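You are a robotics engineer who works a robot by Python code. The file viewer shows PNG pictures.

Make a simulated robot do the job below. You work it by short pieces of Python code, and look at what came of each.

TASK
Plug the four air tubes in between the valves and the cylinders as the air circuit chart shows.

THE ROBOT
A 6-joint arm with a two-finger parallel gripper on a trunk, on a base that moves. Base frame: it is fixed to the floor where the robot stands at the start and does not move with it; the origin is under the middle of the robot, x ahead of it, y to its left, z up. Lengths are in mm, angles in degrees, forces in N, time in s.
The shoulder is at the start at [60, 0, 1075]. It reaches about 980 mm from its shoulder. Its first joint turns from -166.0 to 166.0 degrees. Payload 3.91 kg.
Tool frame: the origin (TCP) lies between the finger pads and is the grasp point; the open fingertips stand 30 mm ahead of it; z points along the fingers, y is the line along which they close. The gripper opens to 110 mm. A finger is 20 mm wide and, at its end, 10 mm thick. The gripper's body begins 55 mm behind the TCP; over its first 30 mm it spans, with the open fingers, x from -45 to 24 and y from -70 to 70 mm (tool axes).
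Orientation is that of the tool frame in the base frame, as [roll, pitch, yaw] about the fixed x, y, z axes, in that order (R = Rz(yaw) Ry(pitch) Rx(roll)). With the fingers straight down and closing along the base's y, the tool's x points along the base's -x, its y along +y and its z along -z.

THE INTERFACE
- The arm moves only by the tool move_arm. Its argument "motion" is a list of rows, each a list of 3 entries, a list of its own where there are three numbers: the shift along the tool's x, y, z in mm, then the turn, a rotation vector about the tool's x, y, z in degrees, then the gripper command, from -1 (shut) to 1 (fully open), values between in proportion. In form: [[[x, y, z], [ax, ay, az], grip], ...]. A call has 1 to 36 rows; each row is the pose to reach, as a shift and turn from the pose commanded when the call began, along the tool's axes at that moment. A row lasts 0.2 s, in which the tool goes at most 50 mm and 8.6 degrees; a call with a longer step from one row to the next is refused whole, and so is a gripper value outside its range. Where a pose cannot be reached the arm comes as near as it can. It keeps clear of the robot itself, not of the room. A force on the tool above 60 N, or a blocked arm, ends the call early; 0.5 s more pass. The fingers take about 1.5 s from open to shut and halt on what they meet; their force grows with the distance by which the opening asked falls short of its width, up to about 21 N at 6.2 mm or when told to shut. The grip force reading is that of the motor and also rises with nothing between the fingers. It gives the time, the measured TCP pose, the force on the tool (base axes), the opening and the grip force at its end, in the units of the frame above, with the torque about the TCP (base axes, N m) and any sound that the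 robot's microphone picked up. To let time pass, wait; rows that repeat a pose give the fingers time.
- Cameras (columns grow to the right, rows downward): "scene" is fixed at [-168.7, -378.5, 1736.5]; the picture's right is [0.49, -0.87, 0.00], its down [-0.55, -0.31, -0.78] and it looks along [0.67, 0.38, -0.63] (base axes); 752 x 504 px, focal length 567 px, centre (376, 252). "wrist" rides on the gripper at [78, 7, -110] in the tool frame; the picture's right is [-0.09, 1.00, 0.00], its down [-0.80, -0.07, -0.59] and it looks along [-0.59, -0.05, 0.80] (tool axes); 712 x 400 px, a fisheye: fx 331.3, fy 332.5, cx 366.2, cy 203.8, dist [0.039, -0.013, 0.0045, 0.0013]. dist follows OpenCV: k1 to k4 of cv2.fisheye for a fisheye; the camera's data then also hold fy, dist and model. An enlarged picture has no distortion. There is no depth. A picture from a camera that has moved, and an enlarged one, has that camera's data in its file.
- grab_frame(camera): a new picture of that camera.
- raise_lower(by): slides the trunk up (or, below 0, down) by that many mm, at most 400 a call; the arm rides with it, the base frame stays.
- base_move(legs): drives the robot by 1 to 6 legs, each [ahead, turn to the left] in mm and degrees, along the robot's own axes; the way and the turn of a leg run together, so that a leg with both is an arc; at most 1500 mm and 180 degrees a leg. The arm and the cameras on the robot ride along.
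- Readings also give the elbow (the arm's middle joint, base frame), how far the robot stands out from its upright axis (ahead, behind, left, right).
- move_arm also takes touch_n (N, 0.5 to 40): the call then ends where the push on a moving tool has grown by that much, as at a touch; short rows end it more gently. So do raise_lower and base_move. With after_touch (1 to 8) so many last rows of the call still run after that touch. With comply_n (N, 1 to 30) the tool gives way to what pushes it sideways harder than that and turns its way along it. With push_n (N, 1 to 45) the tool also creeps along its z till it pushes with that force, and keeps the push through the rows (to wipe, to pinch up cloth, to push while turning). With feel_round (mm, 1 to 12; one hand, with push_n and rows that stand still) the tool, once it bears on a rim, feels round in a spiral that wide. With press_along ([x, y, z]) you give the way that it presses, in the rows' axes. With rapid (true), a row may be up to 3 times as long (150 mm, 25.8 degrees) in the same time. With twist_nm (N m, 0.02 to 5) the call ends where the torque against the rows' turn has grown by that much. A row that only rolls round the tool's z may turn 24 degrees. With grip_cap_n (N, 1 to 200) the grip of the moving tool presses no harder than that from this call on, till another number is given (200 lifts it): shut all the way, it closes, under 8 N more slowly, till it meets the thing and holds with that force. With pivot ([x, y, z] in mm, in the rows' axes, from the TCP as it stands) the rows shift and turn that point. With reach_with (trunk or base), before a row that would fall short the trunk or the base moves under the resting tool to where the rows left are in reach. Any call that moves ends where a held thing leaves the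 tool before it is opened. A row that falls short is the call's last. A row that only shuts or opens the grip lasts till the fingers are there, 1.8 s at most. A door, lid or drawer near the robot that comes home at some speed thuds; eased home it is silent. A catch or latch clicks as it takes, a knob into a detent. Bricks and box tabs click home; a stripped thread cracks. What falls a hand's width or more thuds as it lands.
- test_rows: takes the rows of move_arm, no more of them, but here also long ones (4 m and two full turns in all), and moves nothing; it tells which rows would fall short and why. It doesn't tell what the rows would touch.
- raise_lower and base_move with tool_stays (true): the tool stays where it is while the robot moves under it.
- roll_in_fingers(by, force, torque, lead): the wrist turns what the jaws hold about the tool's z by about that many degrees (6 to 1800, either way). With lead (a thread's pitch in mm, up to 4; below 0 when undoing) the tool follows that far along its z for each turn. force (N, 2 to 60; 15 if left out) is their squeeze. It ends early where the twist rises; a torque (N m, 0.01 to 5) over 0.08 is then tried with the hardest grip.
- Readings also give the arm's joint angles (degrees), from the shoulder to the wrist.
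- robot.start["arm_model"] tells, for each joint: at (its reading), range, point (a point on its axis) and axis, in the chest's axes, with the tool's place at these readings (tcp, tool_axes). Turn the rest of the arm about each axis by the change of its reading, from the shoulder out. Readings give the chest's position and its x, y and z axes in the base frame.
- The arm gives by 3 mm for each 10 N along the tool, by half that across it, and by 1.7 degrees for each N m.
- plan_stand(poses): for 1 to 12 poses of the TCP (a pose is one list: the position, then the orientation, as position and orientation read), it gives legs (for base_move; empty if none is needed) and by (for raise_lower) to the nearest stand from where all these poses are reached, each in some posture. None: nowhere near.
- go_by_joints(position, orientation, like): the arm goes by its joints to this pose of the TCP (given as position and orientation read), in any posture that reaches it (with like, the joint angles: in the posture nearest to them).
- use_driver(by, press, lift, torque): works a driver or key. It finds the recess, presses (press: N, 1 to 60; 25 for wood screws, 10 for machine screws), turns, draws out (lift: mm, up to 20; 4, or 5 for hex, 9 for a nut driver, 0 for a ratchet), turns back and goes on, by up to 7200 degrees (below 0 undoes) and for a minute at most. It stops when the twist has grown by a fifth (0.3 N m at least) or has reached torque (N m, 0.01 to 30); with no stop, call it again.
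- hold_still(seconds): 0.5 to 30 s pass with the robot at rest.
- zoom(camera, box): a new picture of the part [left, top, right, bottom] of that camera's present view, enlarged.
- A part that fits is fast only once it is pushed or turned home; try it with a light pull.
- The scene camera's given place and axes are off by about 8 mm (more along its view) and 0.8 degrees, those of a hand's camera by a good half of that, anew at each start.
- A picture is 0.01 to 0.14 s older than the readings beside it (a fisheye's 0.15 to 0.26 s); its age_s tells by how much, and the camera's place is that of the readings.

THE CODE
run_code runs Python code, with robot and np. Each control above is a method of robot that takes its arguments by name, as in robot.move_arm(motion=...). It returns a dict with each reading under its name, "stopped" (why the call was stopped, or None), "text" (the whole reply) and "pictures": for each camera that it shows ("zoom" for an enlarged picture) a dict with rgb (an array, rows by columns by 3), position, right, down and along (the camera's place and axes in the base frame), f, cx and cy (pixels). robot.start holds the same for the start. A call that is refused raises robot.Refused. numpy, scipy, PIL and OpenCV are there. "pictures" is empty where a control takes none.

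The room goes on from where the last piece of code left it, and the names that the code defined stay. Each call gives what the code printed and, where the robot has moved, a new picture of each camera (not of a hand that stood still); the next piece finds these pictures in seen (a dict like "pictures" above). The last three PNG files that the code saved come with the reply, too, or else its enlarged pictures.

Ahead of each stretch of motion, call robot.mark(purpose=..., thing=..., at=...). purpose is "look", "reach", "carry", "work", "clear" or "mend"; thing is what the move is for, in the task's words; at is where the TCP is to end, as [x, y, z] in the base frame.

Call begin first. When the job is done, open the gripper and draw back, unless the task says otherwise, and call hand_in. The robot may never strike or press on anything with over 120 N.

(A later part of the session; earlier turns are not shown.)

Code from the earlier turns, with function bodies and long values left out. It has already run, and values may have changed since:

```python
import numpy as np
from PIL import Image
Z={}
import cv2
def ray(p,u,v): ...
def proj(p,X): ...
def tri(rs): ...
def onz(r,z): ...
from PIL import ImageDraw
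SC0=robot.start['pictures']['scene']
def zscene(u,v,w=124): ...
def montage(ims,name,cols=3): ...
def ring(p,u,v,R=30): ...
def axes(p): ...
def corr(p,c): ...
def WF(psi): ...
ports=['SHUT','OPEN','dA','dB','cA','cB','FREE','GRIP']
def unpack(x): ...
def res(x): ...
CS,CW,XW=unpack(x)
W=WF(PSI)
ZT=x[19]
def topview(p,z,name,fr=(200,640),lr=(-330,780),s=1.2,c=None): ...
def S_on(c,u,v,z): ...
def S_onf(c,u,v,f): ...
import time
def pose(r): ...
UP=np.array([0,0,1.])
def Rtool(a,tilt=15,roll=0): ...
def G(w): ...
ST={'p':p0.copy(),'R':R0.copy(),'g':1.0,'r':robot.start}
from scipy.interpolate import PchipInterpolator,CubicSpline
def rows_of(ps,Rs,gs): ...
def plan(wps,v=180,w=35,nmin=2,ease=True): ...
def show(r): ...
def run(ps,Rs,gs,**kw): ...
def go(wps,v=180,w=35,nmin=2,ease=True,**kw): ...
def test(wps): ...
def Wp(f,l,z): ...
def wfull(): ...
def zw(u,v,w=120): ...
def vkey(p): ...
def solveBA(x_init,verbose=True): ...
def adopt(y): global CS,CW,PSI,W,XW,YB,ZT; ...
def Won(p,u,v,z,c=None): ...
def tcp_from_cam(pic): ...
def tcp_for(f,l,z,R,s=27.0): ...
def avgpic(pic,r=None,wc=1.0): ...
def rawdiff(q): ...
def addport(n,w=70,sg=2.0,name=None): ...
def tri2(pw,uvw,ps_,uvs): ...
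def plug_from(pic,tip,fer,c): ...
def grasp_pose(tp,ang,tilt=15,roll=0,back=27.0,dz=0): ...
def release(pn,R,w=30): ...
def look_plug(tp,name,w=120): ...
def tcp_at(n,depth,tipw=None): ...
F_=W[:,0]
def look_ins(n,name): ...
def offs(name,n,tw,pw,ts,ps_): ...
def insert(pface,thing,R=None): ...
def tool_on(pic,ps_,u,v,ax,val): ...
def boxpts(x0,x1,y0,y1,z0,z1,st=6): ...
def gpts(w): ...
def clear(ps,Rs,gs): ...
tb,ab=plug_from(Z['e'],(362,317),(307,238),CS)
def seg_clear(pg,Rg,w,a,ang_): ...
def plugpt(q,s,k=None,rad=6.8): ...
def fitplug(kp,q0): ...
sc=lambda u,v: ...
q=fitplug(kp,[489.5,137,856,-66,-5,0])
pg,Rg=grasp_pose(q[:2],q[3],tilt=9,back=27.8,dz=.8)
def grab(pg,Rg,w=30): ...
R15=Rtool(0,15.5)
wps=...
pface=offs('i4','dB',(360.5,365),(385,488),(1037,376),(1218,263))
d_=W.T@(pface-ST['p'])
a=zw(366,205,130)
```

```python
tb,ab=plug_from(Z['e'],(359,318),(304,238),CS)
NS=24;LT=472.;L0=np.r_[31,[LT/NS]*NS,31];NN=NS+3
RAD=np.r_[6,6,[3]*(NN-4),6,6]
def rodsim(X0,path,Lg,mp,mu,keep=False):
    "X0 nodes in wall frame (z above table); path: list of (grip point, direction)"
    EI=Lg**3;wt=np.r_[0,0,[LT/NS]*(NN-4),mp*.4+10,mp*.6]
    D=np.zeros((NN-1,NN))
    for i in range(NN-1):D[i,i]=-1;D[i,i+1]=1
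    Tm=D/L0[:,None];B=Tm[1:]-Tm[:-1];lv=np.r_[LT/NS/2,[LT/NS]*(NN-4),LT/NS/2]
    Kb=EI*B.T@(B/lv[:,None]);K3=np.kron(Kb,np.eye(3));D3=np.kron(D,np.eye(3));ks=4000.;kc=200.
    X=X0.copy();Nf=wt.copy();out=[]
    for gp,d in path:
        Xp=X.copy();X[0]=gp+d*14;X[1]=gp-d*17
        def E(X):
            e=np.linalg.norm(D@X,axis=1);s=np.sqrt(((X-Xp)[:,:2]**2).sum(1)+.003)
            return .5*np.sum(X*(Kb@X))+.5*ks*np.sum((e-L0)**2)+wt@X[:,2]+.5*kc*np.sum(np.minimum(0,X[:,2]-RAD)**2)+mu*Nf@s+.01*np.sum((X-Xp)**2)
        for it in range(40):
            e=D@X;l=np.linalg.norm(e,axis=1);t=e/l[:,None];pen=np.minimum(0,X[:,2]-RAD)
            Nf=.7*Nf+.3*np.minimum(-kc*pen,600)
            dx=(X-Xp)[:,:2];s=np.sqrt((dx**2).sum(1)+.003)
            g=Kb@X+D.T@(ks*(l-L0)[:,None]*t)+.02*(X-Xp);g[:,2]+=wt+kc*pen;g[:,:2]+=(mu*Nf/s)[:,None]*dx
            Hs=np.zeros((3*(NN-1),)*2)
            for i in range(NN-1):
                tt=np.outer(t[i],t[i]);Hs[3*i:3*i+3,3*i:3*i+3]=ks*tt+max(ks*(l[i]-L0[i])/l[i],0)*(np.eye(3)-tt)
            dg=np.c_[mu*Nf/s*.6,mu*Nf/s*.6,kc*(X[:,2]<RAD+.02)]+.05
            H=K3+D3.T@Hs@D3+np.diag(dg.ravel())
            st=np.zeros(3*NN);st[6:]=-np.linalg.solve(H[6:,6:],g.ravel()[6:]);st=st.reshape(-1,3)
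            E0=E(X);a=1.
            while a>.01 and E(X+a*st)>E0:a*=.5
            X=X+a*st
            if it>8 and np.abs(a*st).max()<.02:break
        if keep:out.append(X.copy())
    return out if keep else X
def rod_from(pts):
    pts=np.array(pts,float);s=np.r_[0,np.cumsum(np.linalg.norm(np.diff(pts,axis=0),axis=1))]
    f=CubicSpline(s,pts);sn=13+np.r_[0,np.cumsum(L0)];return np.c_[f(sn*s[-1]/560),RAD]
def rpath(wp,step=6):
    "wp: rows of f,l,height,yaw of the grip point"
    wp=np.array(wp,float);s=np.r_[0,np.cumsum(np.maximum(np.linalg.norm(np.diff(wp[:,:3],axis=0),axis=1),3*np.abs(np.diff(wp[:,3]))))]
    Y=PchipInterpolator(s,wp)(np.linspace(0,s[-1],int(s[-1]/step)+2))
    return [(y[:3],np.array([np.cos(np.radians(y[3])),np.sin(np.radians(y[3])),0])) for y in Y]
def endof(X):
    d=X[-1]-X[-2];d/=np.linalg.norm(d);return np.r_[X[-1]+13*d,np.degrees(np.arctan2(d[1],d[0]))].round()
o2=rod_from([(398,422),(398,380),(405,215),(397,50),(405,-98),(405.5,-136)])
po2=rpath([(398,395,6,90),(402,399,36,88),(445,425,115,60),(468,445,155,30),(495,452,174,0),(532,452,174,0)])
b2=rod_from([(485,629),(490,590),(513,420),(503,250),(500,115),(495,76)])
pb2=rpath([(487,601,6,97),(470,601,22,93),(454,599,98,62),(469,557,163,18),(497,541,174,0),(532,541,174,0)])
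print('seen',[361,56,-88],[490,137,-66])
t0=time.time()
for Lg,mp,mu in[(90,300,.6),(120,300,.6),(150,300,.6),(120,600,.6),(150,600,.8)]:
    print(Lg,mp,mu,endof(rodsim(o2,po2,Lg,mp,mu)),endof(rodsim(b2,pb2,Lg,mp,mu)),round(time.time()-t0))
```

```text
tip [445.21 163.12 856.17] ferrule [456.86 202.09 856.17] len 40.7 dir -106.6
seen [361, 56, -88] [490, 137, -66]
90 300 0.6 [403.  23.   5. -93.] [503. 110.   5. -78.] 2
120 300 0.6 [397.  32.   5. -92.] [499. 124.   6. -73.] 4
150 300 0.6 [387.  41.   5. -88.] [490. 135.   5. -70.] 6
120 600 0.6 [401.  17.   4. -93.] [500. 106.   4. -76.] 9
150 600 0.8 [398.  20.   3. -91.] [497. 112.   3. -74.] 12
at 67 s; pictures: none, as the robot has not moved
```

```python
SCc=corr(SC0,CS)
def curve_err(X,pts):
    Xs=CubicSpline(np.arange(len(X)),X)(np.linspace(0,len(X)-1,300))+[0,0,ZT]
    U=np.array([proj(SCc,W@a) for a in Xs]);return np.array([np.linalg.norm(U-p,axis=1).min() for p in pts])
pi1=[(268,226),(255,250),(255,280),(265,315),(285,350),(315,378),(350,400)]
po2a=rpath([(398,395,6,90),(402,399,36,88),(445,425,115,60),(468,445,155,30),(495,452,174,0)],8)
pb2a=rpath([(487,601,6,97),(470,601,22,93),(454,599,98,62),(469,557,163,18),(497,541,174,0)],8)
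pi3=[(245,208),(236,230),(241,258),(260,287),(290,314),(320,329),(350,339)]
R_=[]
for Lg in(130,160,190):
  for mp in(100,200,350):
    for mu in(.4,.7,1.0):
        A=rodsim(o2,po2a,Lg,mp,mu);B=rodsim(b2,pb2a,Lg,mp,mu)
        ea,eb=endof(A),endof(B);ca,cb=curve_err(A,pi1),curve_err(B,pi3)
        sc_=np.sum((ea[[0,1,3]]-[361,56,-88])**2)+np.sum((eb[[0,1,3]]-[490,137,-66])**2)+2*np.sum(ca**2)+2*np.sum(cb**2)
        R_.append((sc_,Lg,mp,mu,ea,eb,ca.round(),cb.round()))
for a in sorted(R_,key=lambda a:a[0])[:7]:print(*a)
```

```text
916.3521659486191 160 100 0.7 [372.  50.   5. -82.] [483. 149.   6. -64.] [0. 1. 2. 0. 4. 4. 2.] [0. 4. 7. 9. 6. 5. 4.]
1080.4697563323755 190 200 1.0 [371.  43.   3. -81.] [477. 141.   4. -64.] [1. 2. 2. 2. 6. 5. 2.] [0. 4. 7. 7. 5. 6. 6.]
1138.736389211318 190 350 0.7 [373.  42.   3. -81.] [478. 140.   3. -64.] [1. 2. 1. 3. 7. 6. 3.] [0. 4. 6. 7. 5. 5. 6.]
1170.2358672327948 160 350 0.4 [378.  45.   4. -82.] [482. 144.   5. -65.] [0. 1. 0. 3. 7. 7. 5.] [0. 4. 6. 7. 5. 5. 5.]
1174.711421739679 160 100 1.0 [381.  43.   5. -82.] [490. 142.   5. -65.] [0. 0. 1. 4. 9. 8. 6.] [0. 3. 4. 5. 3. 2. 2.]
1329.9156417567044 160 200 0.7 [382.  42.   5. -82.] [487. 141.   5. -65.] [0. 0. 1. 5. 9. 9. 7.] [0. 3. 4. 5. 3. 3. 3.]
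1371.0468141067681 130 100 0.4 [382.  52.   6. -84.] [495. 153.   6. -66.] [0. 0. 1. 4. 8. 9. 8.] [0. 3. 5. 6. 4. 1. 1.]
at 67 s; pictures: none, as the robot has not moved
```

```python
ENS=[(160,100,.7),(190,350,.7),(130,100,.4)]
b1=rod_from([(445,163),(457,202),(515,400),(548,545),(562,662),(568,702)])
def plot(Xs,name,extra=[]):
    s=1.1;im=Image.new('RGB',(1150,800),'white');d=ImageDraw.Draw(im)
    P2=lambda f,l:((740-l)*s,(620-f)*s);P3=lambda h,l:((740-l)*s,790-h*s)
    d.rectangle([P2(593,722),P2(310,-230)],outline='brown');d.line([P3(0,722),P3(0,-230)],fill='brown')
    for n in ports:
        a=W.T@XW[n];d.text(P2(a[0]+14,a[1]+5),n,fill='black');d.text(P3(a[2]-ZT,a[1]+3),'o',fill='black')
    for l in range(-200,701,100):d.text(P2(612,l),str(l),fill='red')
    for f in range(250,601,50):d.text(P2(f+4,738),str(f),fill='red')
    cols=['blue','green','purple','orange','red','cyan','gray','black']
    for i,X in enumerate(Xs):
        d.line([P2(a[0],a[1]) for a in X],fill=cols[i%8],width=2);d.line([P3(a[2],a[1]) for a in X],fill=cols[i%8],width=2)
    im.save(name)
g0=(453,189,6,-106);fin=[(497,42.6,173,0),(532,42.6,173,0)]
C={'A':[g0,(440,140,35,-104),(390,-60,150,-95),(380,-150,270,-85),(440,-50,240,-40)]+fin,
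'B':[g0,(440,140,35,-104),(380,-60,90,-100),(350,-170,200,-90),(430,-70,210,-40)]+fin,
'C':[g0,(435,140,35,-106),(350,-20,100,-110),(300,-120,230,-95),(400,-50,230,-45)]+fin,
'D':[g0,(435,140,35,-106),(360,0,160,-105),(340,-70,360,-70),(430,0,290,-25)]+fin,
'E':[g0,(430,140,35,-110),(330,20,100,-120),(260,-70,250,-100),(380,-30,240,-45)]+fin}
out=[]
for k,wp in C.items():
    print(k,end=' ')
    for j,e in enumerate(ENS):
        Xs=rodsim(b1,rpath(wp,8),*e,keep=True);m=min(Xs,key=lambda X:X[-1,1]);print(endof(m),'->',endof(Xs[-1]),end=' | ')
        if j==0:out.append(Xs[-1])
    print()
plot(out,'m1.png')
```

```text
A [469. 283.   7.  40.] -> [469. 283.   7.  40.] | [459. 290.  -2.  70.] -> [466. 288.   5.  35.] | [477. 265.   6.  45.] -> [477. 265.   6.  45.] | 
B [478. 291.   7.  40.] -> [478. 291.   7.  40.] | [465. 304.   1.  68.] -> [471. 301.   5.  37.] | [484. 282.   6.  47.] -> [484. 282.   6.  47.] | 
C [465. 317.   7.  43.] -> [463. 320.   7.  45.] | [459. 325.  -0.  61.] -> [460. 326.   5.  44.] | [470. 299.   6.  47.] -> [470. 299.   6.  46.] | 
D [414. 271.  -3.  53.] -> [409. 282.   7.  51.] | [413. 271.  -5.  48.] -> [414. 276.   5.  44.] | [425. 263.   1.  54.] -> [413. 280.   6.  57.] | 
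E [460. 340.   2.  51.] -> [457. 345.   7.  50.] | [457. 346.  -1.  51.] -> [455. 350.   5.  50.] | [460. 321.   7.  49.] -> [449. 332.   6.  53.] |
at 67 s; pictures: m1.png
```

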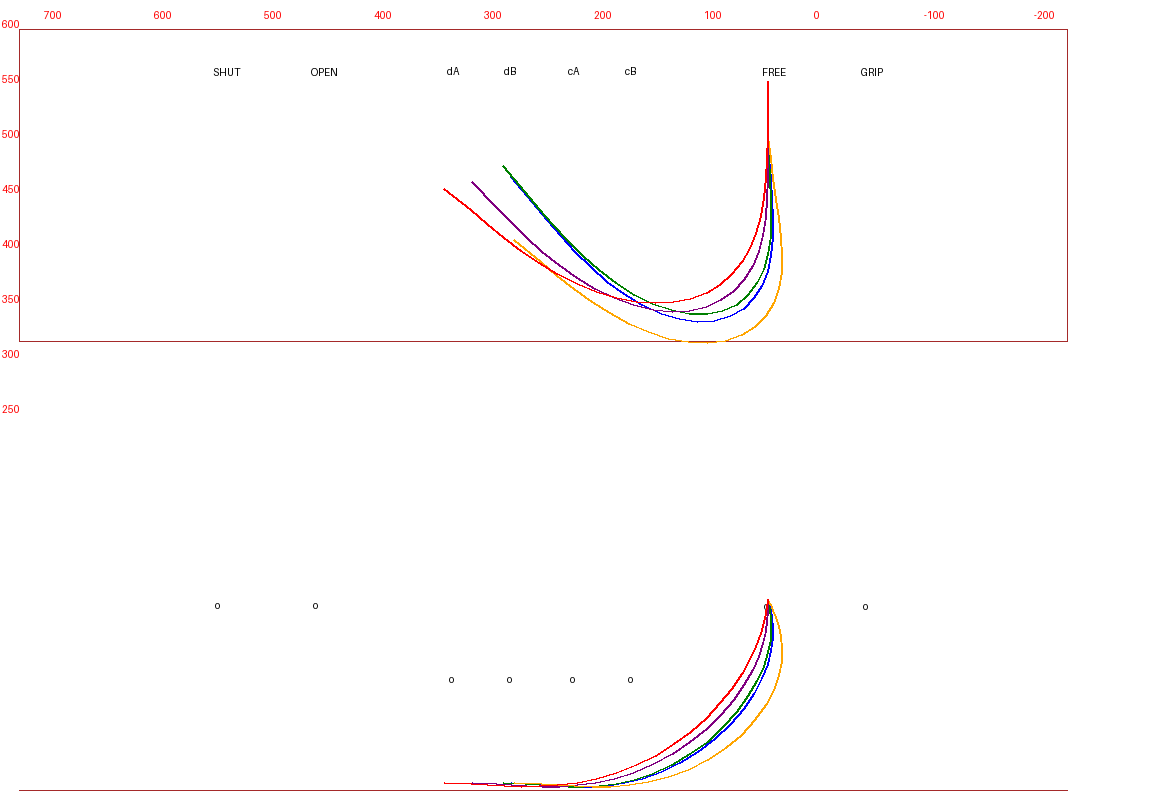

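```python
C={'A':[g0,(440,140,35,-104),(395,-50,160,-95),(385,-150,320,-80),(445,-50,270,-35)]+fin,
'B':[g0,(440,140,35,-104),(400,-40,170,-90),(400,-140,340,-65),(455,-45,280,-28)]+fin,
'C':[g0,(440,140,35,-104),(395,-20,180,-90),(385,-100,380,-65),(450,-25,300,-25)]+fin,
'D':[g0,(440,140,35,-104),(400,-60,140,-90),(400,-175,290,-65),(455,-65,250,-28)]+fin}
out=[]
for k,wp in C.items():
    print(k,end=' ')
    for j,e in enumerate(ENS):
        Xs=rodsim(b1,rpath(wp,8),*e,keep=True);m=min(Xs,key=lambda X:X[-1,1]);print(endof(m),'->',endof(Xs[-1]),end=' | ')
        if j==0:out.append(Xs[-1])
    print()
Xs=rodsim(b1,rpath(C['B'],8),*ENS[0],keep=True)
plot(Xs[::len(Xs)//7]+[Xs[-1]],'m1.png')
pg,Rg=grasp_pose(tb,ab,tilt=5,back=28,dz=.5);print(W.T@pg)
pre=pg-Rg[:,2]*45
wps=[(ST['p']+F_*4-R15[:,2]*32,R15,G(28)),(Wp(480,245,1022),Rtool(-25,12),G(28)),(Wp(458,200,985),Rtool(-72,8),G(28)),(pre,Rg,G(28))]
clear(*plan(wps,200,38));clear([pre+(pg-pre)*t for t in np.linspace(0,1,6)],[Rg]*6,[G(28)]*6);test(wps+[(pg,Rg,G(30)),(Wp(400,-140,ZT+367),Rtool(-65,5),-1),(Wp(520,43,ZT+200),Rtool(0,5),-1)])
```

```text
A [454. 247.   7.  39.] -> [454. 247.   7.  39.] | [446. 250.  -4.  68.] -> [453. 248.   5.  31.] | [461. 234.   6.  45.] -> [462. 234.   6.  45.] | 
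B [428. 235.  -2.  65.] -> [434. 234.   7.  42.] | [428. 234.  -4.  60.] -> [434. 234.   5.  34.] | [446. 223.   6.  48.] -> [446. 223.   6.  48.] | 
C [407. 227.  -4.  60.] -> [410. 231.   7.  45.] | [405. 224.  -6.  58.] -> [410. 228.   5.  38.] | [426. 223.   7.  53.] -> [427. 225.   6.  51.] | 
D [446. 238.   7.  42.] -> [446. 238.   7.  42.] | [438. 245.  -2.  64.] -> [445. 242.   5.  35.] | [455. 223.   6.  49.] -> [455. 223.   6.  49.] | 
[453.88 192.1  881.92]
20 rows; clearance {'valve': (9, 0)}
6 rows; clearance {'valve': (28, 2)}
every row is in reach
at 67 s; pictures: scene, wrist, m1.png
```

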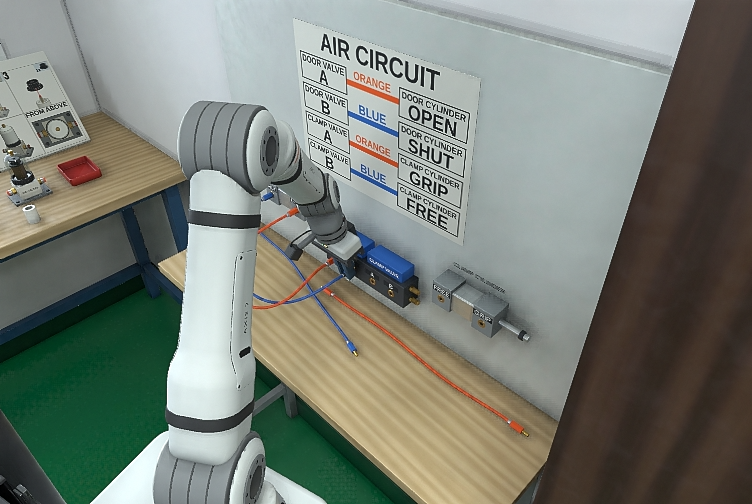

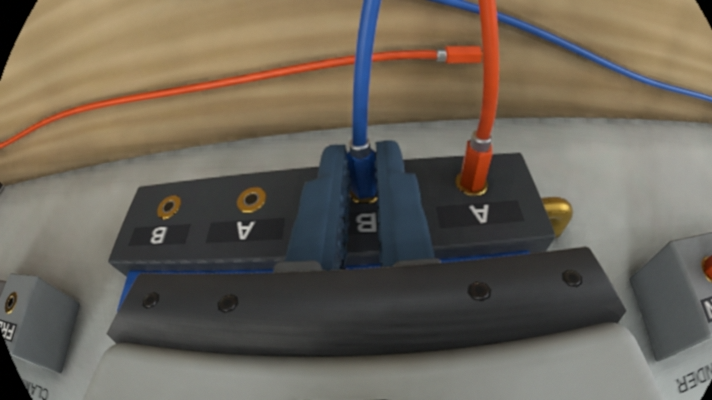

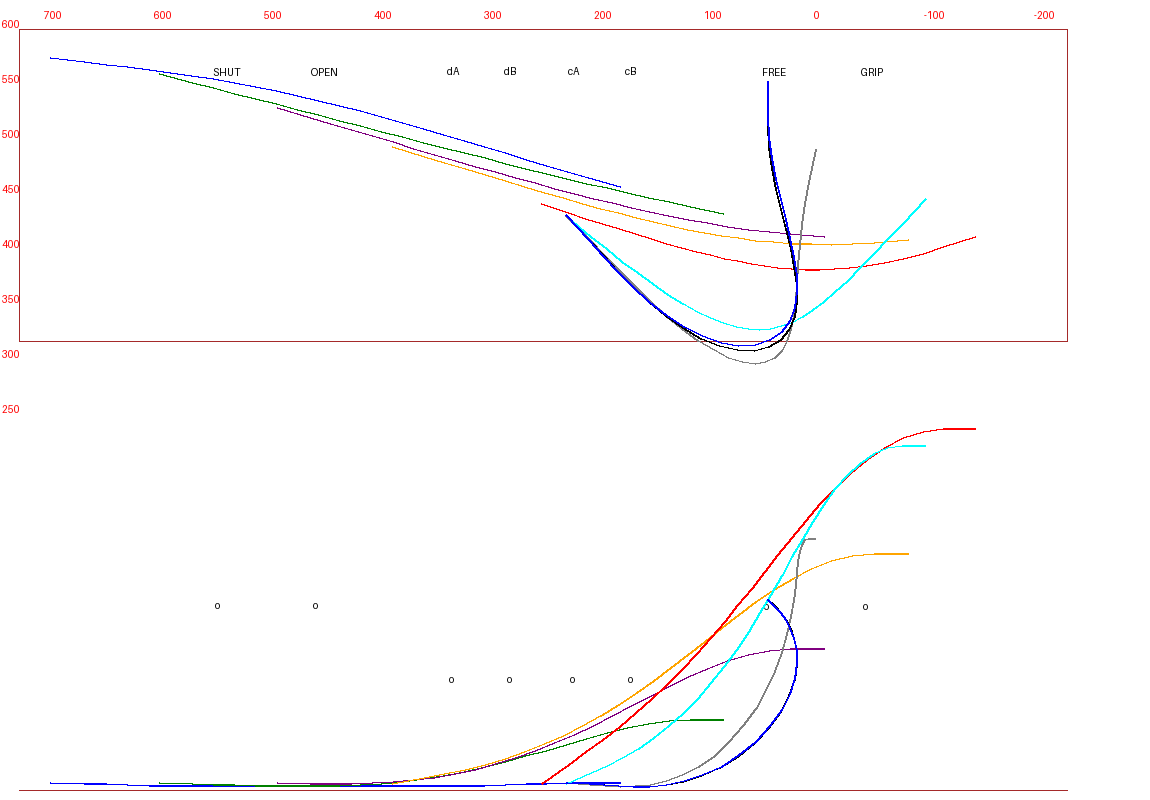

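```python
robot.mark(purpose='clear',thing='blue air tube, second plug',at=[float(v) for v in pface+F_*13-R15[:,2]*35])
r=release(pface+F_*12.6,R15,28)
wps[0]=(ST['p']-R15[:,2]*32+Wp(-2,0,0),R15,G(28))
robot.mark(purpose='reach',thing='blue air tube (clamp valve B to clamp cylinder FREE), first plug',at=[float(v) for v in pg])
r=go(wps,v=200,w=40)
time.sleep(.4);look_plug(tb,'p6')
```

```text
t 68.2 stop None TCPw [525.91 276.6  978.  ] err [ 0.75 -0.48 -0.73] rot 0.45 Fw [ 0.07  0.53 -0.4 ] T [ 0.03 -0.02 -0.01] w 27.6 0.0 q [-17.7, 25.5, 0.0, 111.1, -15.5, 30.9, 44.7] {}
t 72.5 stop None TCPw [455.09 195.5  926.5 ] err [ 0.09 -0.37 -0.25] rot 0.21 Fw [0.12 0.34 0.  ] T [ 0.01  0.01 -0.03] w 27.6 0.1 q [-11.5, 26.2, 0.0, 120.0, -5.9, 37.2, 137.5] {}
cam [ 0.53 -0.49 -0.1 ] [ 0.01  0.04 -0.19]
read [ 0.09 -0.37 -0.25] [-0.01  0.2  -0.06]
pred tip [360.43 459.09]
at 73 s; pictures: scene, wrist, 135_zoom.png
```

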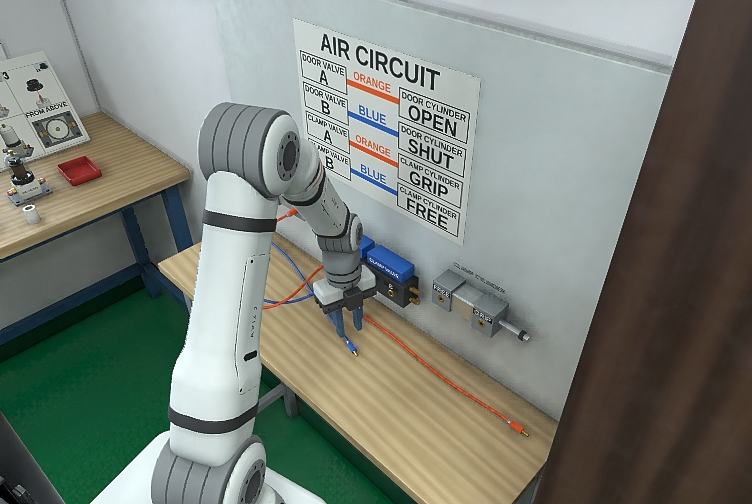

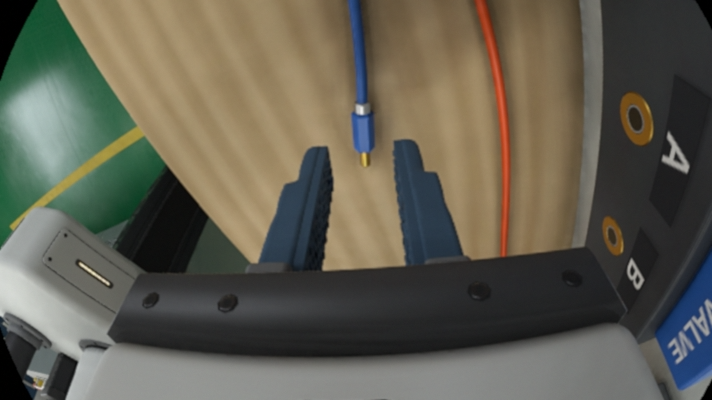

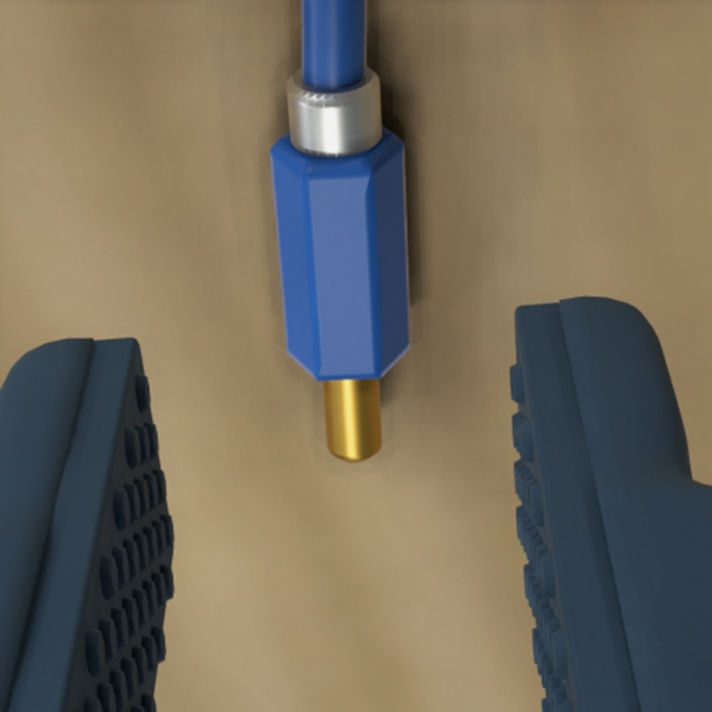

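```python
tp2,ang2=plug_from(Z['p6'],(354,447),(335,102),CW)
pg,Rg=grasp_pose(tp2,(ang2+ab)/2,tilt=5,back=28,dz=.6);print(W.T@pg)
r=grab(pg,Rg,28);time.sleep(.6)
Z['g5']=avgpic(zw(362,178,100));rawdiff(Z['g5'])
```

```text
tip [445.15 164.84 856.17] ferrule [457.89 201.83 856.17] len 39.1 dir -109.0
[454.41 193.66 882.02]
t 74.5 stop None TCPw [456.03 194.29 880.9 ] err [ 1.61  0.64 -1.12] rot 0.06 Fw [0.28 0.9  1.2 ] T [-0.01  0.01  0.02] w 11.9 21.2 q [-11.2, 31.7, 0.0, 120.6, -6.8, 31.3, 139.6] {}
cam [ 1.18  0.59 -0.81] [ 0.02  0.2  -0.1 ]
read [ 1.61  0.64 -1.12] [ 0.01 -0.    0.06]
at 75 s; pictures: scene, wrist, 138_zoom.png
```

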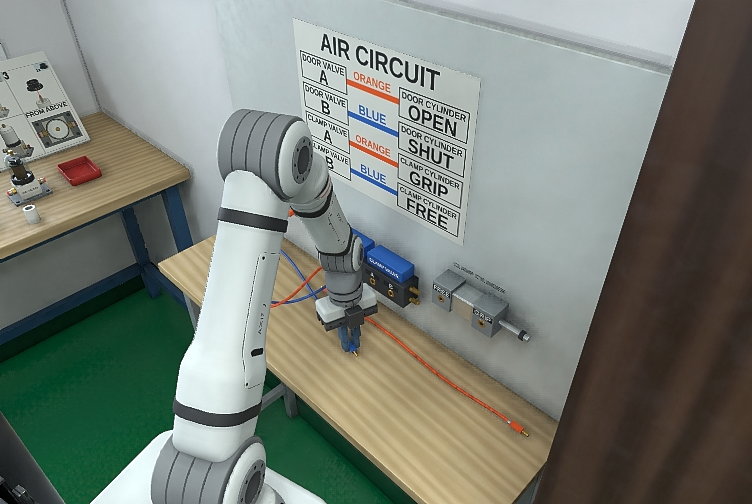

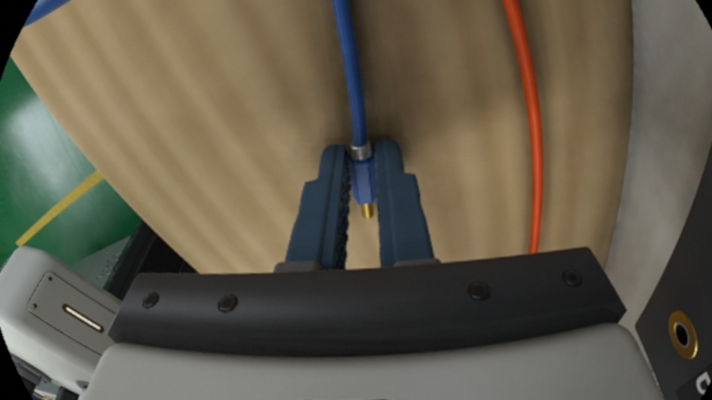

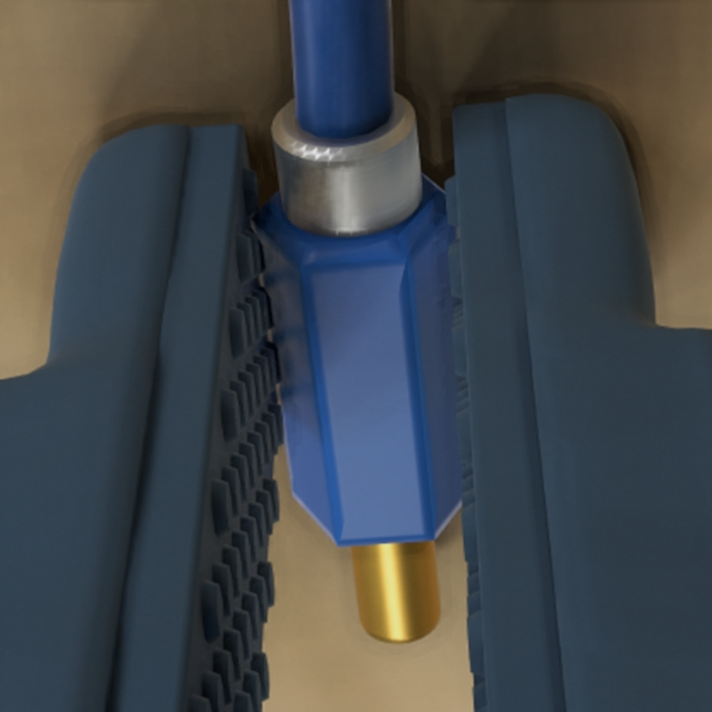

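```python
def WP(f,l,h,a,tilt,roll=0):
    R=Rtool(a,tilt,roll);return (Wp(f,l,ZT+h)-R[:,2]*26,R,-1)
R05=Rtool(0,5);TIPW=np.array([31.0,0.0,-25.5])
wps=[WP(440,140,35,-104,5),WP(400,-50,160,-90,5),WP(400,-152,322,-65,5)]
clear(*plan(wps,170,34))
robot.mark(purpose='carry',thing='blue air tube, first plug, out from under the door tubes and to clamp cylinder FREE',at=[float(v) for v in tcp_at('FREE',13)])
r=go(wps,v=170,w=34);time.sleep(.5)
```

```text
17 rows; clearance {'valve': (31, 0)}
t 78.3 stop None TCPw [ 397.89 -149.   1197.  ] err [-1.15  0.95 -0.97] rot 0.41 Fw [-0.65 -0.27 -0.1 ] T [-0.01 -0.01 -0.01] w 11.9 21.0 q [38.7, -5.3, 0.0, 112.8, -3.3, 69.0, 42.1] {}
at 78 s; pictures: scene, wrist
```

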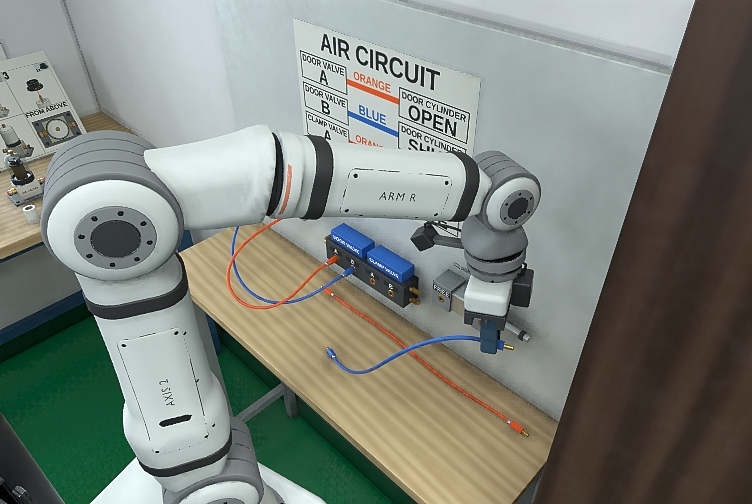

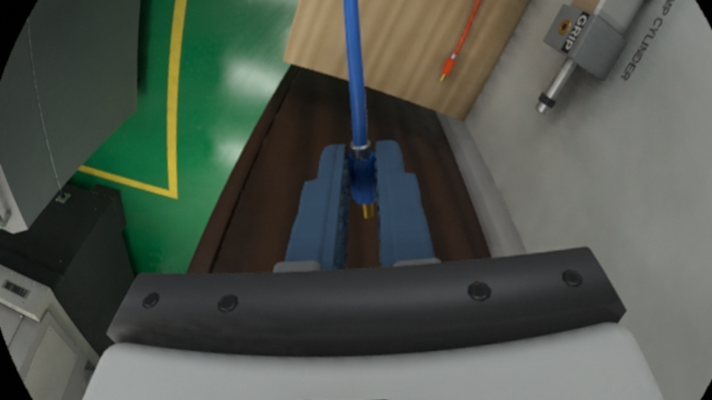

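```python
print('far tip',Won(SC0,327,347,ZT+6,CS))
Z['c5']=avgpic(zw(566,40,80));uv=proj(corr(Z['c5'],CW),XW['GRIP']);print('GRIP pred',uv,ring(Z['c5'],*uv,R=110))
Z['c5o']=avgpic(zw(450,65,70))
wps=[WP(452,-55,268,-28,5),WP(480,25,196,-4,5),(tcp_at('FREE',-22),R05,-1)]
clear(*plan(wps,150,34))
r=go(wps,v=150,w=34);time.sleep(.5);look_ins('FREE','i5')
```

```text
far tip [417.8  223.69 856.07]
GRIP pred [305.34 323.4 ] (312.9200897216797, 317.8136215209961, 58.78049087524414, 144.2993621826172)
13 rows; clearance {'clampcyl': (40, 12)}
t 81.7 stop None TCPw [ 494.39   44.84 1046.9 ] err [ 0.98  2.24 -1.58] rot 0.45 Fw [0.1  0.03 0.3 ] T [0.   0.02 0.03] w 11.9 20.1 q [10.9, 10.9, 0.0, 119.0, -0.2, 45.3, 3.8] {}
cam [ 2.25  0.49 -0.01] [-0.14  0.28 -0.16]
read [ 0.98  2.24 -1.58] [-0.2   0.4  -0.02]
pred wrist tip [366.86 402.29] port [374.91 555.82]
pred scene tip [1033.35  376.26] port [1223.77  236.67]
at 82 s; pictures: scene, wrist, m1.png
```

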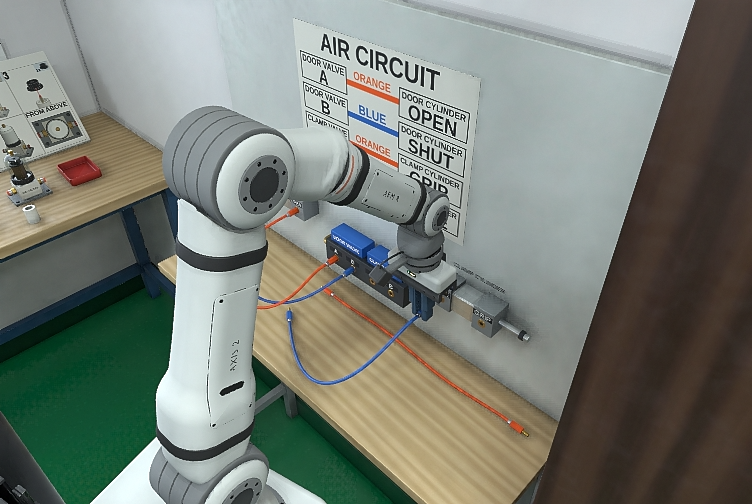

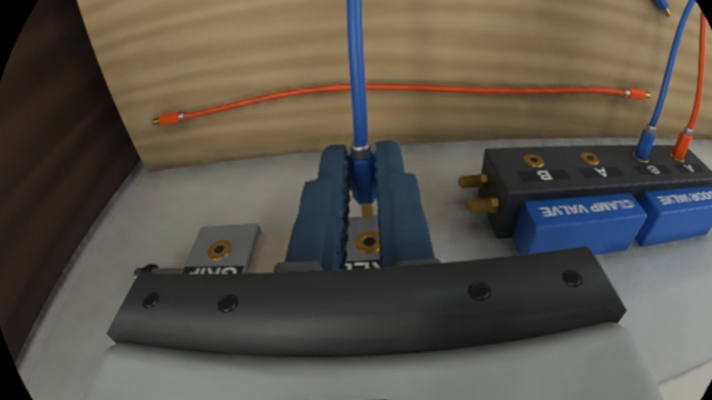

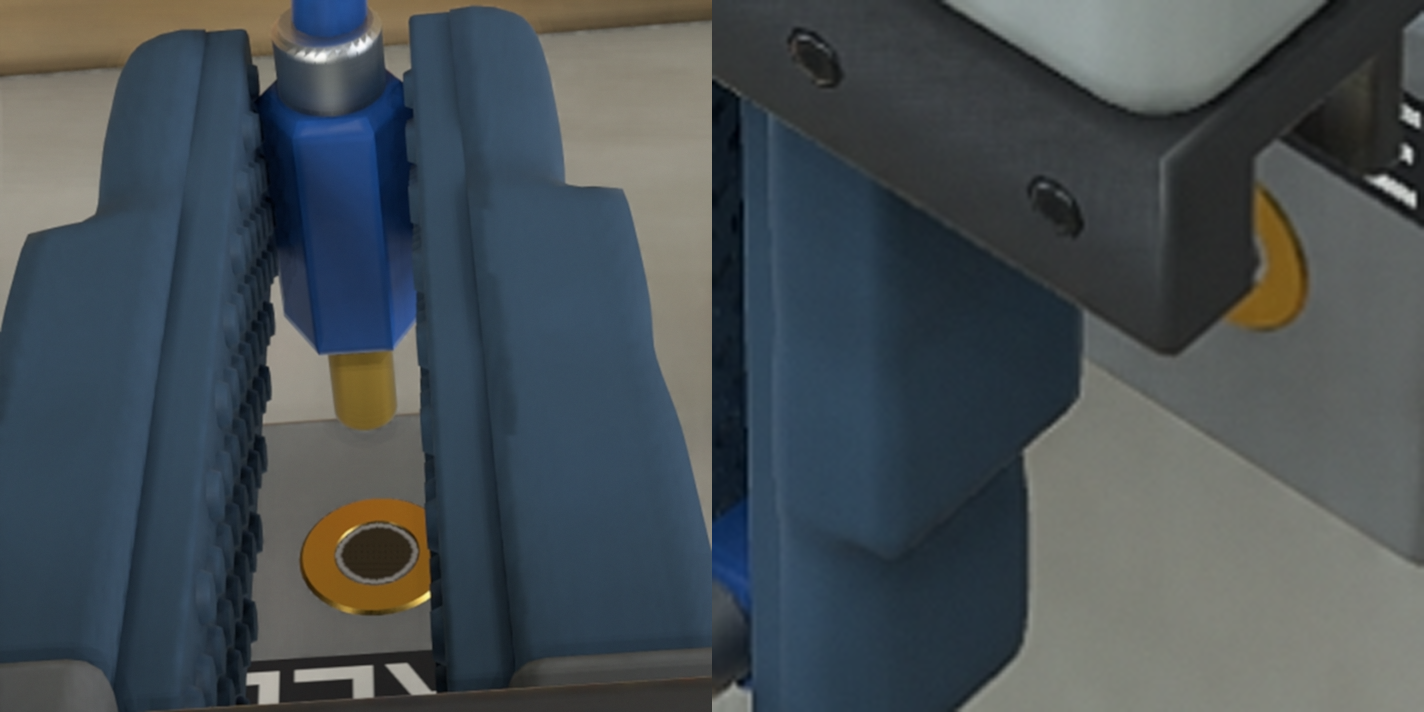

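```python
print('far tip',Won(SC0,289,310,ZT+6,CS))
ps_=Z['i5s'];x0,y0=Z['i5o'];print(x0,y0)
p,R=Z['i5']['tcp'];Fe=p+W@(TIPW-[40.5,0,0]);uv=proj(corr(ps_,CS),Fe);print(uv)
xa,ya=int(uv[0]-60),int(uv[1]-60)
c=cv2.resize(ps_['rgb'][ya:ya+119,xa:xa+119],None,fx=6,fy=6,interpolation=cv2.INTER_CUBIC)
Z['i5f']=avgpic(zw(362,165,70))
im=Image.fromarray(c);d=ImageDraw.Draw(im)
def circ(q,s,rad,pic,c_): return np.array([proj(corr(pic,c_),plugpt(q,s,k,rad)) for k in np.arange(0,6.01,.2)])
q0=np.r_[W.T@p+TIPW,0,0,0]
for s in(37,44): d.line([tuple((a-[xa,ya])*6) for a in circ(q0,s,4.6,ps_,CS)],fill='yellow')
im2=Image.fromarray(Z['i5f']['rgb']);d=ImageDraw.Draw(im2)
for s,rad in((37,4.6),(44,4.6),(0,2.75)): d.line([tuple(a) for a in circ(q0,s,rad,Z['i5f'],CW)],fill='yellow')
montage([np.array(im2),np.array(im)],'m1.png',2);print(q0,xa,ya)
```

```text
far tip [431.37 364.31 856.07]
278 176
[268.01 340.26]
[ 525.49   43.5  1022.45    0.      0.      0.  ] 208 280
at 82 s; pictures: m1.png
```

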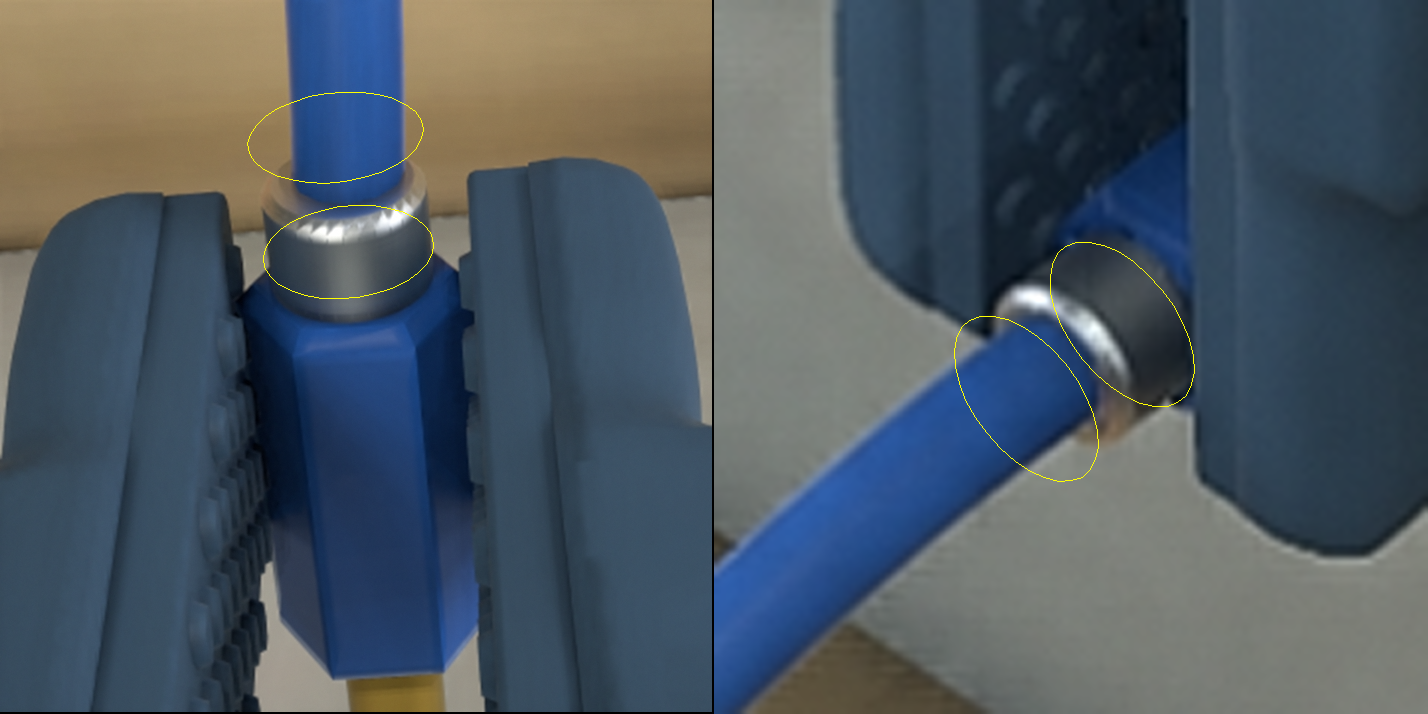

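```python
Fe,e=tri2(Z['i5f'],(344,197),Z['i5s'],(xa+349/6,ya+364/6));print('collar',W.T@Fe,e)
T=onz(ray(corr(Z['i5'],CW),364.5,413),Fe[2]);print('tip',W.T@T,np.linalg.norm(T-Fe),W.T@(T-Z['i5']['tcp'][0]))
uv=proj(corr(Z['i5s'],CS),XW['FREE'])
Q,e=tri2(Z['i5'],(377.5,556.5),Z['i5s'],uv);print('port',W.T@Q,e,W.T@XW['FREE'])
print('diff',W.T@(Q-T))
pface=ST['p']+(Q-T)
clear([pface+F_*17],[R05],[-1])
```

```text
collar [ 484.68   43.68 1022.66] [0.3, 0.3]
tip [ 526.65   43.18 1022.66] 41.97081811004855 [ 32.16  -0.32 -25.29]
port [ 546.74   42.82 1022.7 ] [0.1, 0.1] [ 546.41   42.59 1022.98]
diff [20.09 -0.37  0.04]
1 rows; clearance {'wall': (24, 0), 'clampcyl': (3, 0)}
at 82 s; pictures: none, as the robot has not moved
```

```python
ok=insert(pface,'blue air tube, push first plug into clamp cylinder FREE and check it',R05)
a=zw(366,205,130);Z['e']=zscene(305,325,150);montage([a['rgb'],Z['e']['rgb']],'m1.png',2)
```

```text
t 85.5 stop None TCPw [ 527.54   42.94 1047.9 ] err [-3.26  0.72 -0.62] rot 0.92 Fw [-10.42   1.52   1.1 ] T [0.04 0.23 0.1 ] w 11.9 20.7 q [11.3, 15.3, 0.0, 112.8, 0.1, 47.9, 3.1] {'heard': 'snap'}
depth 14.0 heard snap
t 86.6 stop None TCPw [ 525.97   42.64 1047.5 ] err [ 3.47  0.41 -1.02] rot 0.45 Fw [9.76 1.82 0.4 ] T [ 0.03 -0.28  0.04] w 11.9 20.6 q [11.3, 14.4, 0.0, 114.1, 0.0, 46.2, 3.2] {}
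pull: depth 12.5 ['mean force: [7.64, -0.5, 0.02]']
at 87 s; pictures: scene, wrist, m1.png
```

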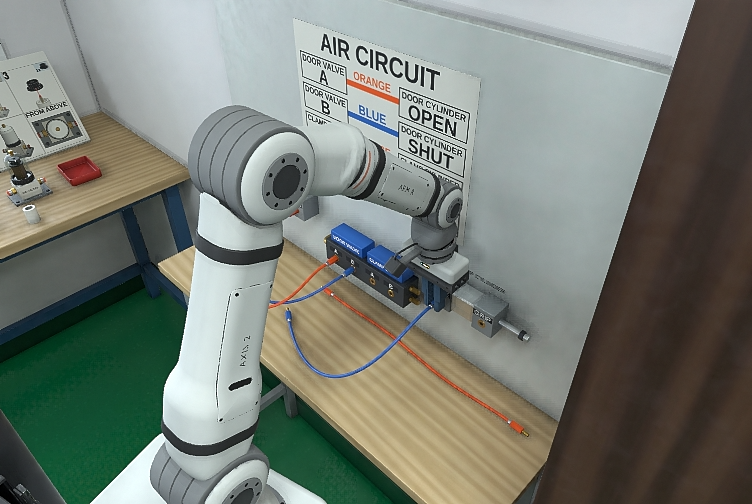

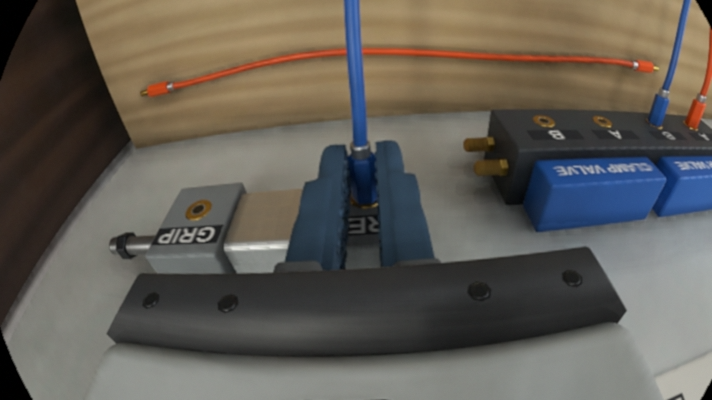

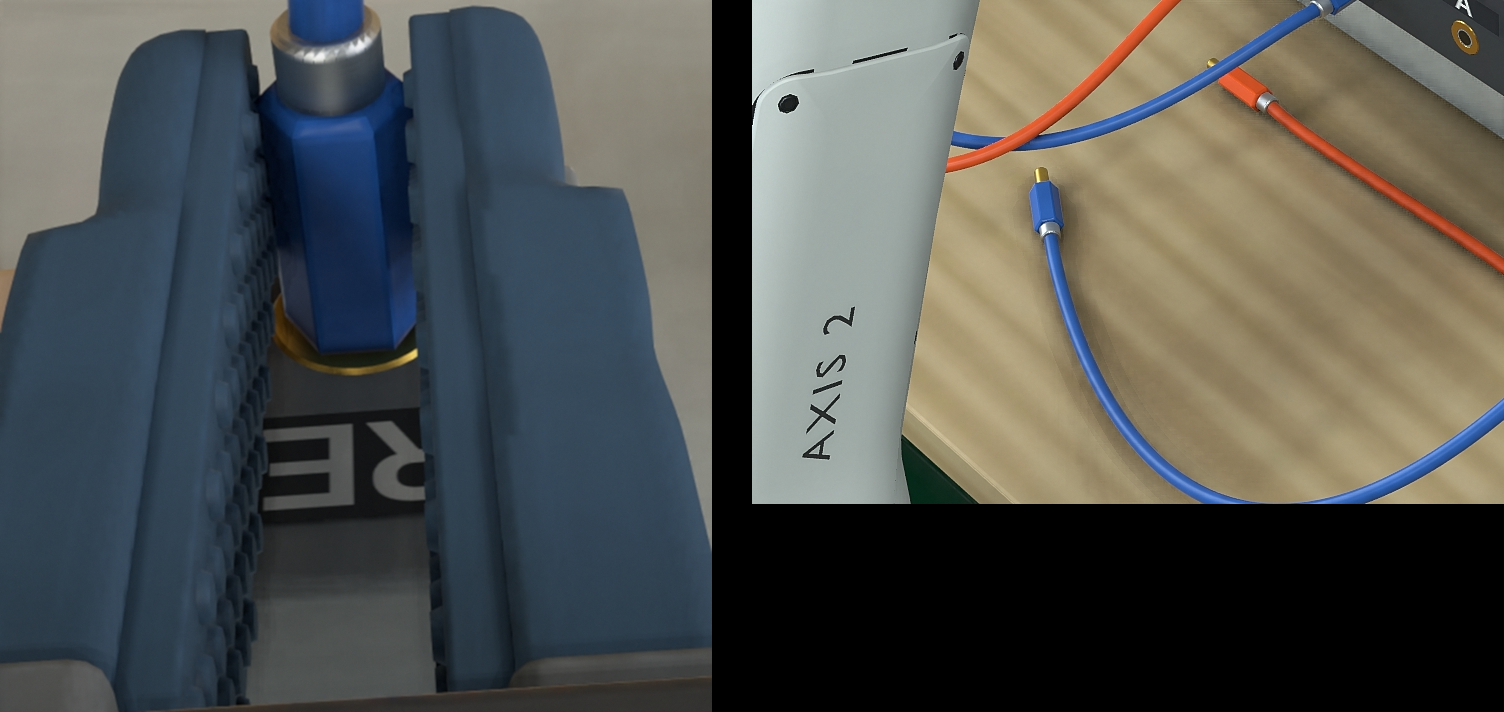

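```python
tp,ang=plug_from(Z['e'],(1041-752,171),(1050-752,228),CS)
Z['w1']=avgpic(zw(662,55,100));Z['w2']=avgpic(zw(672,90,80));Z['s4']=zscene(305,290,124)
Z['full']=avgpic(wfull())
montage([Z['w1']['rgb'],Z['s4']['rgb']],'m1.png',2)
import os;print(os.listdir('.'))
```

```text
tip [432.52 370.76 856.17] ferrule [413.19 340.31 856.17] len 36.1 dir 57.6
['s3.png', 'now.json', '.link', 'm2.png', '.new', 'top.png', '.mark', '.shown', 's2.png', 's1.png', 'm1.png', 'printed.txt', 'pics', 'm3.png']
at 87 s; pictures: m1.png
```

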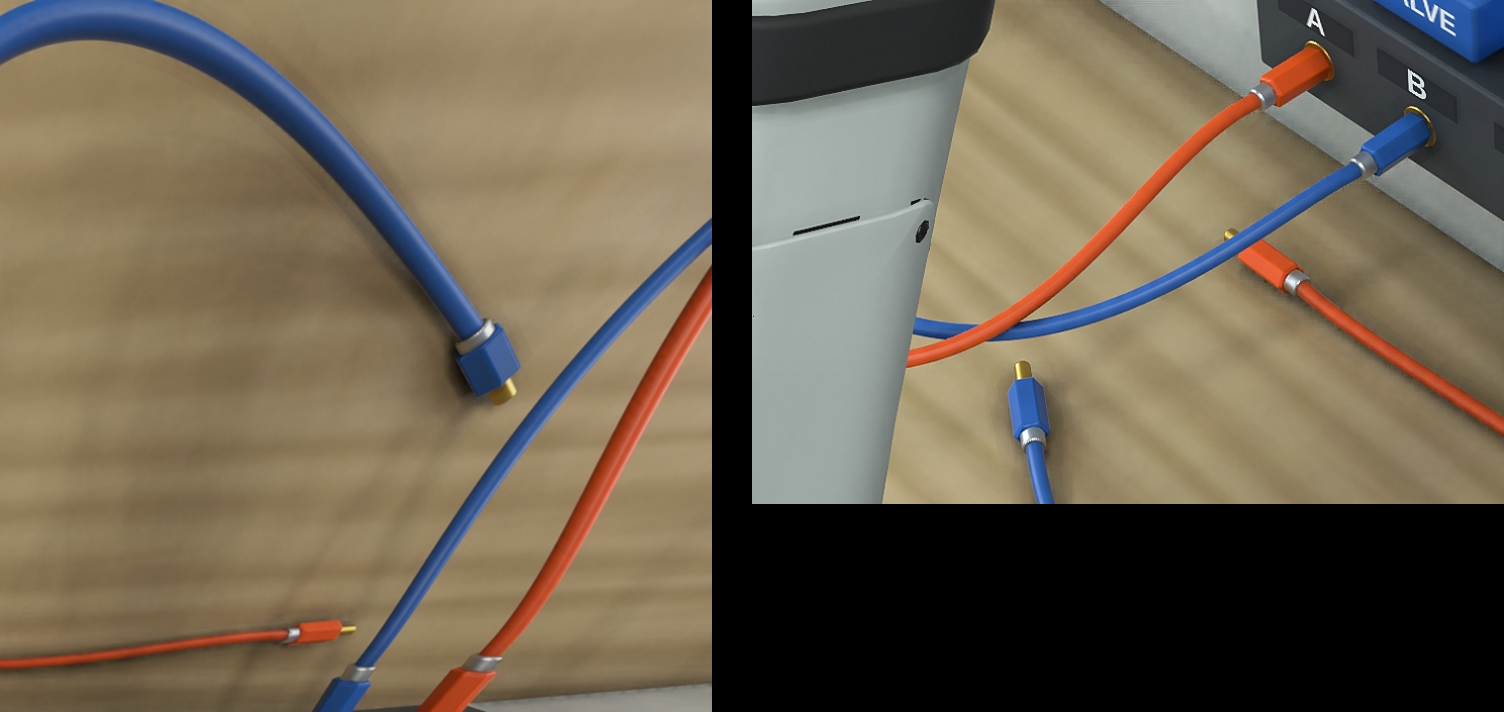

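```python
def cline(pts,n=200):
    pts=np.array(pts,float);s=np.r_[0,np.cumsum(np.linalg.norm(np.diff(pts,axis=0),axis=1))];return CubicSpline(s,pts)(np.linspace(0,s[-1],n))
def match(pa,ca,A,pb,cb,B,n=12):
    rb=[ray(corr(pb,cb),*b) for b in cline(B,300)];out=[]
    for a in cline(A,n):
        ra=ray(corr(pa,ca),*a);ds=[]
        for r_ in rb:
            nn=np.cross(ra[1],r_[1]);ds.append(abs((r_[0]-ra[0])@nn)/np.linalg.norm(nn))
        i=int(np.argmin(ds));X,_=tri([ra,rb[i]]);out.append(np.r_[W.T@X-[0,0,ZT],ds[i]])
    return np.array(out)
sb=[(1356,168),(1290,208),(1220,254),(1150,291),(1080,320),(1010,332),(960,331),(916,326)];so=[(1255,100),(1210,134),(1160,183),(1110,240),(1060,286),(1000,326),(950,350),(908,360)]
sb=[(u-752,v) for u,v in sb];so=[(u-752,v) for u,v in so]
wb=[(366,665),(410,602),(470,512),(540,414),(610,330),(670,268),(711,231)];wo=[(490,655),(530,606),(580,520),(630,420),(680,332),(711,285)]
LB=match(Z['w1'],CW,wb,Z['s4'],CS,sb);LO=match(Z['w1'],CW,wo,Z['s4'],CS,so);print(LB.round());print(LO.round())
T,e=tri2(Z['w1'],(504,394),Z['s4'],(1022-752,366));Fe,e2=tri2(Z['w1'],(474,331),Z['s4'],(1034-752,441))
print(W.T@T,e,W.T@Fe,e2);d=W.T@(T-Fe);print(np.linalg.norm(d),np.degrees(np.arctan2(d[1],d[0])),np.degrees(np.arcsin(d[2]/np.linalg.norm(d))))
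```

```text
[[515. 275. 107.   0.]
 [500. 280. 104.   0.]
 [485. 281. 102.   0.]
 [472. 282. 100.   0.]
 [460. 284.  98.   0.]
 [449. 288.  94.   0.]
 [440. 293.  91.   0.]
 [431. 296.  89.   0.]
 [419. 346.  49.   0.]
 [413. 328.  66.   0.]
 [407. 322.  74.   0.]
 [402. 323.  76.   0.]]
[[515. 327. 107.   0.]
 [503. 326. 108.   0.]
 [492. 325. 107.   0.]
 [482. 325. 105.   0.]
 [471. 324. 102.   0.]
 [461. 322. 100.   0.]
 [452. 320.  98.   0.]
 [443. 318.  97.   0.]
 [435. 317.  95.   0.]
 [428. 316.  94.   0.]
 [421. 316.  93.   0.]
 [415. 316.  92.   0.]]
[429.97 366.81 859.65] [0.7, 0.7] [408.87 333.45 860.59] [0.5, 0.5]
39.48155364954255 57.68778708049008 -1.3634321939013876
at 87 s; pictures: none, as the robot has not moved
```

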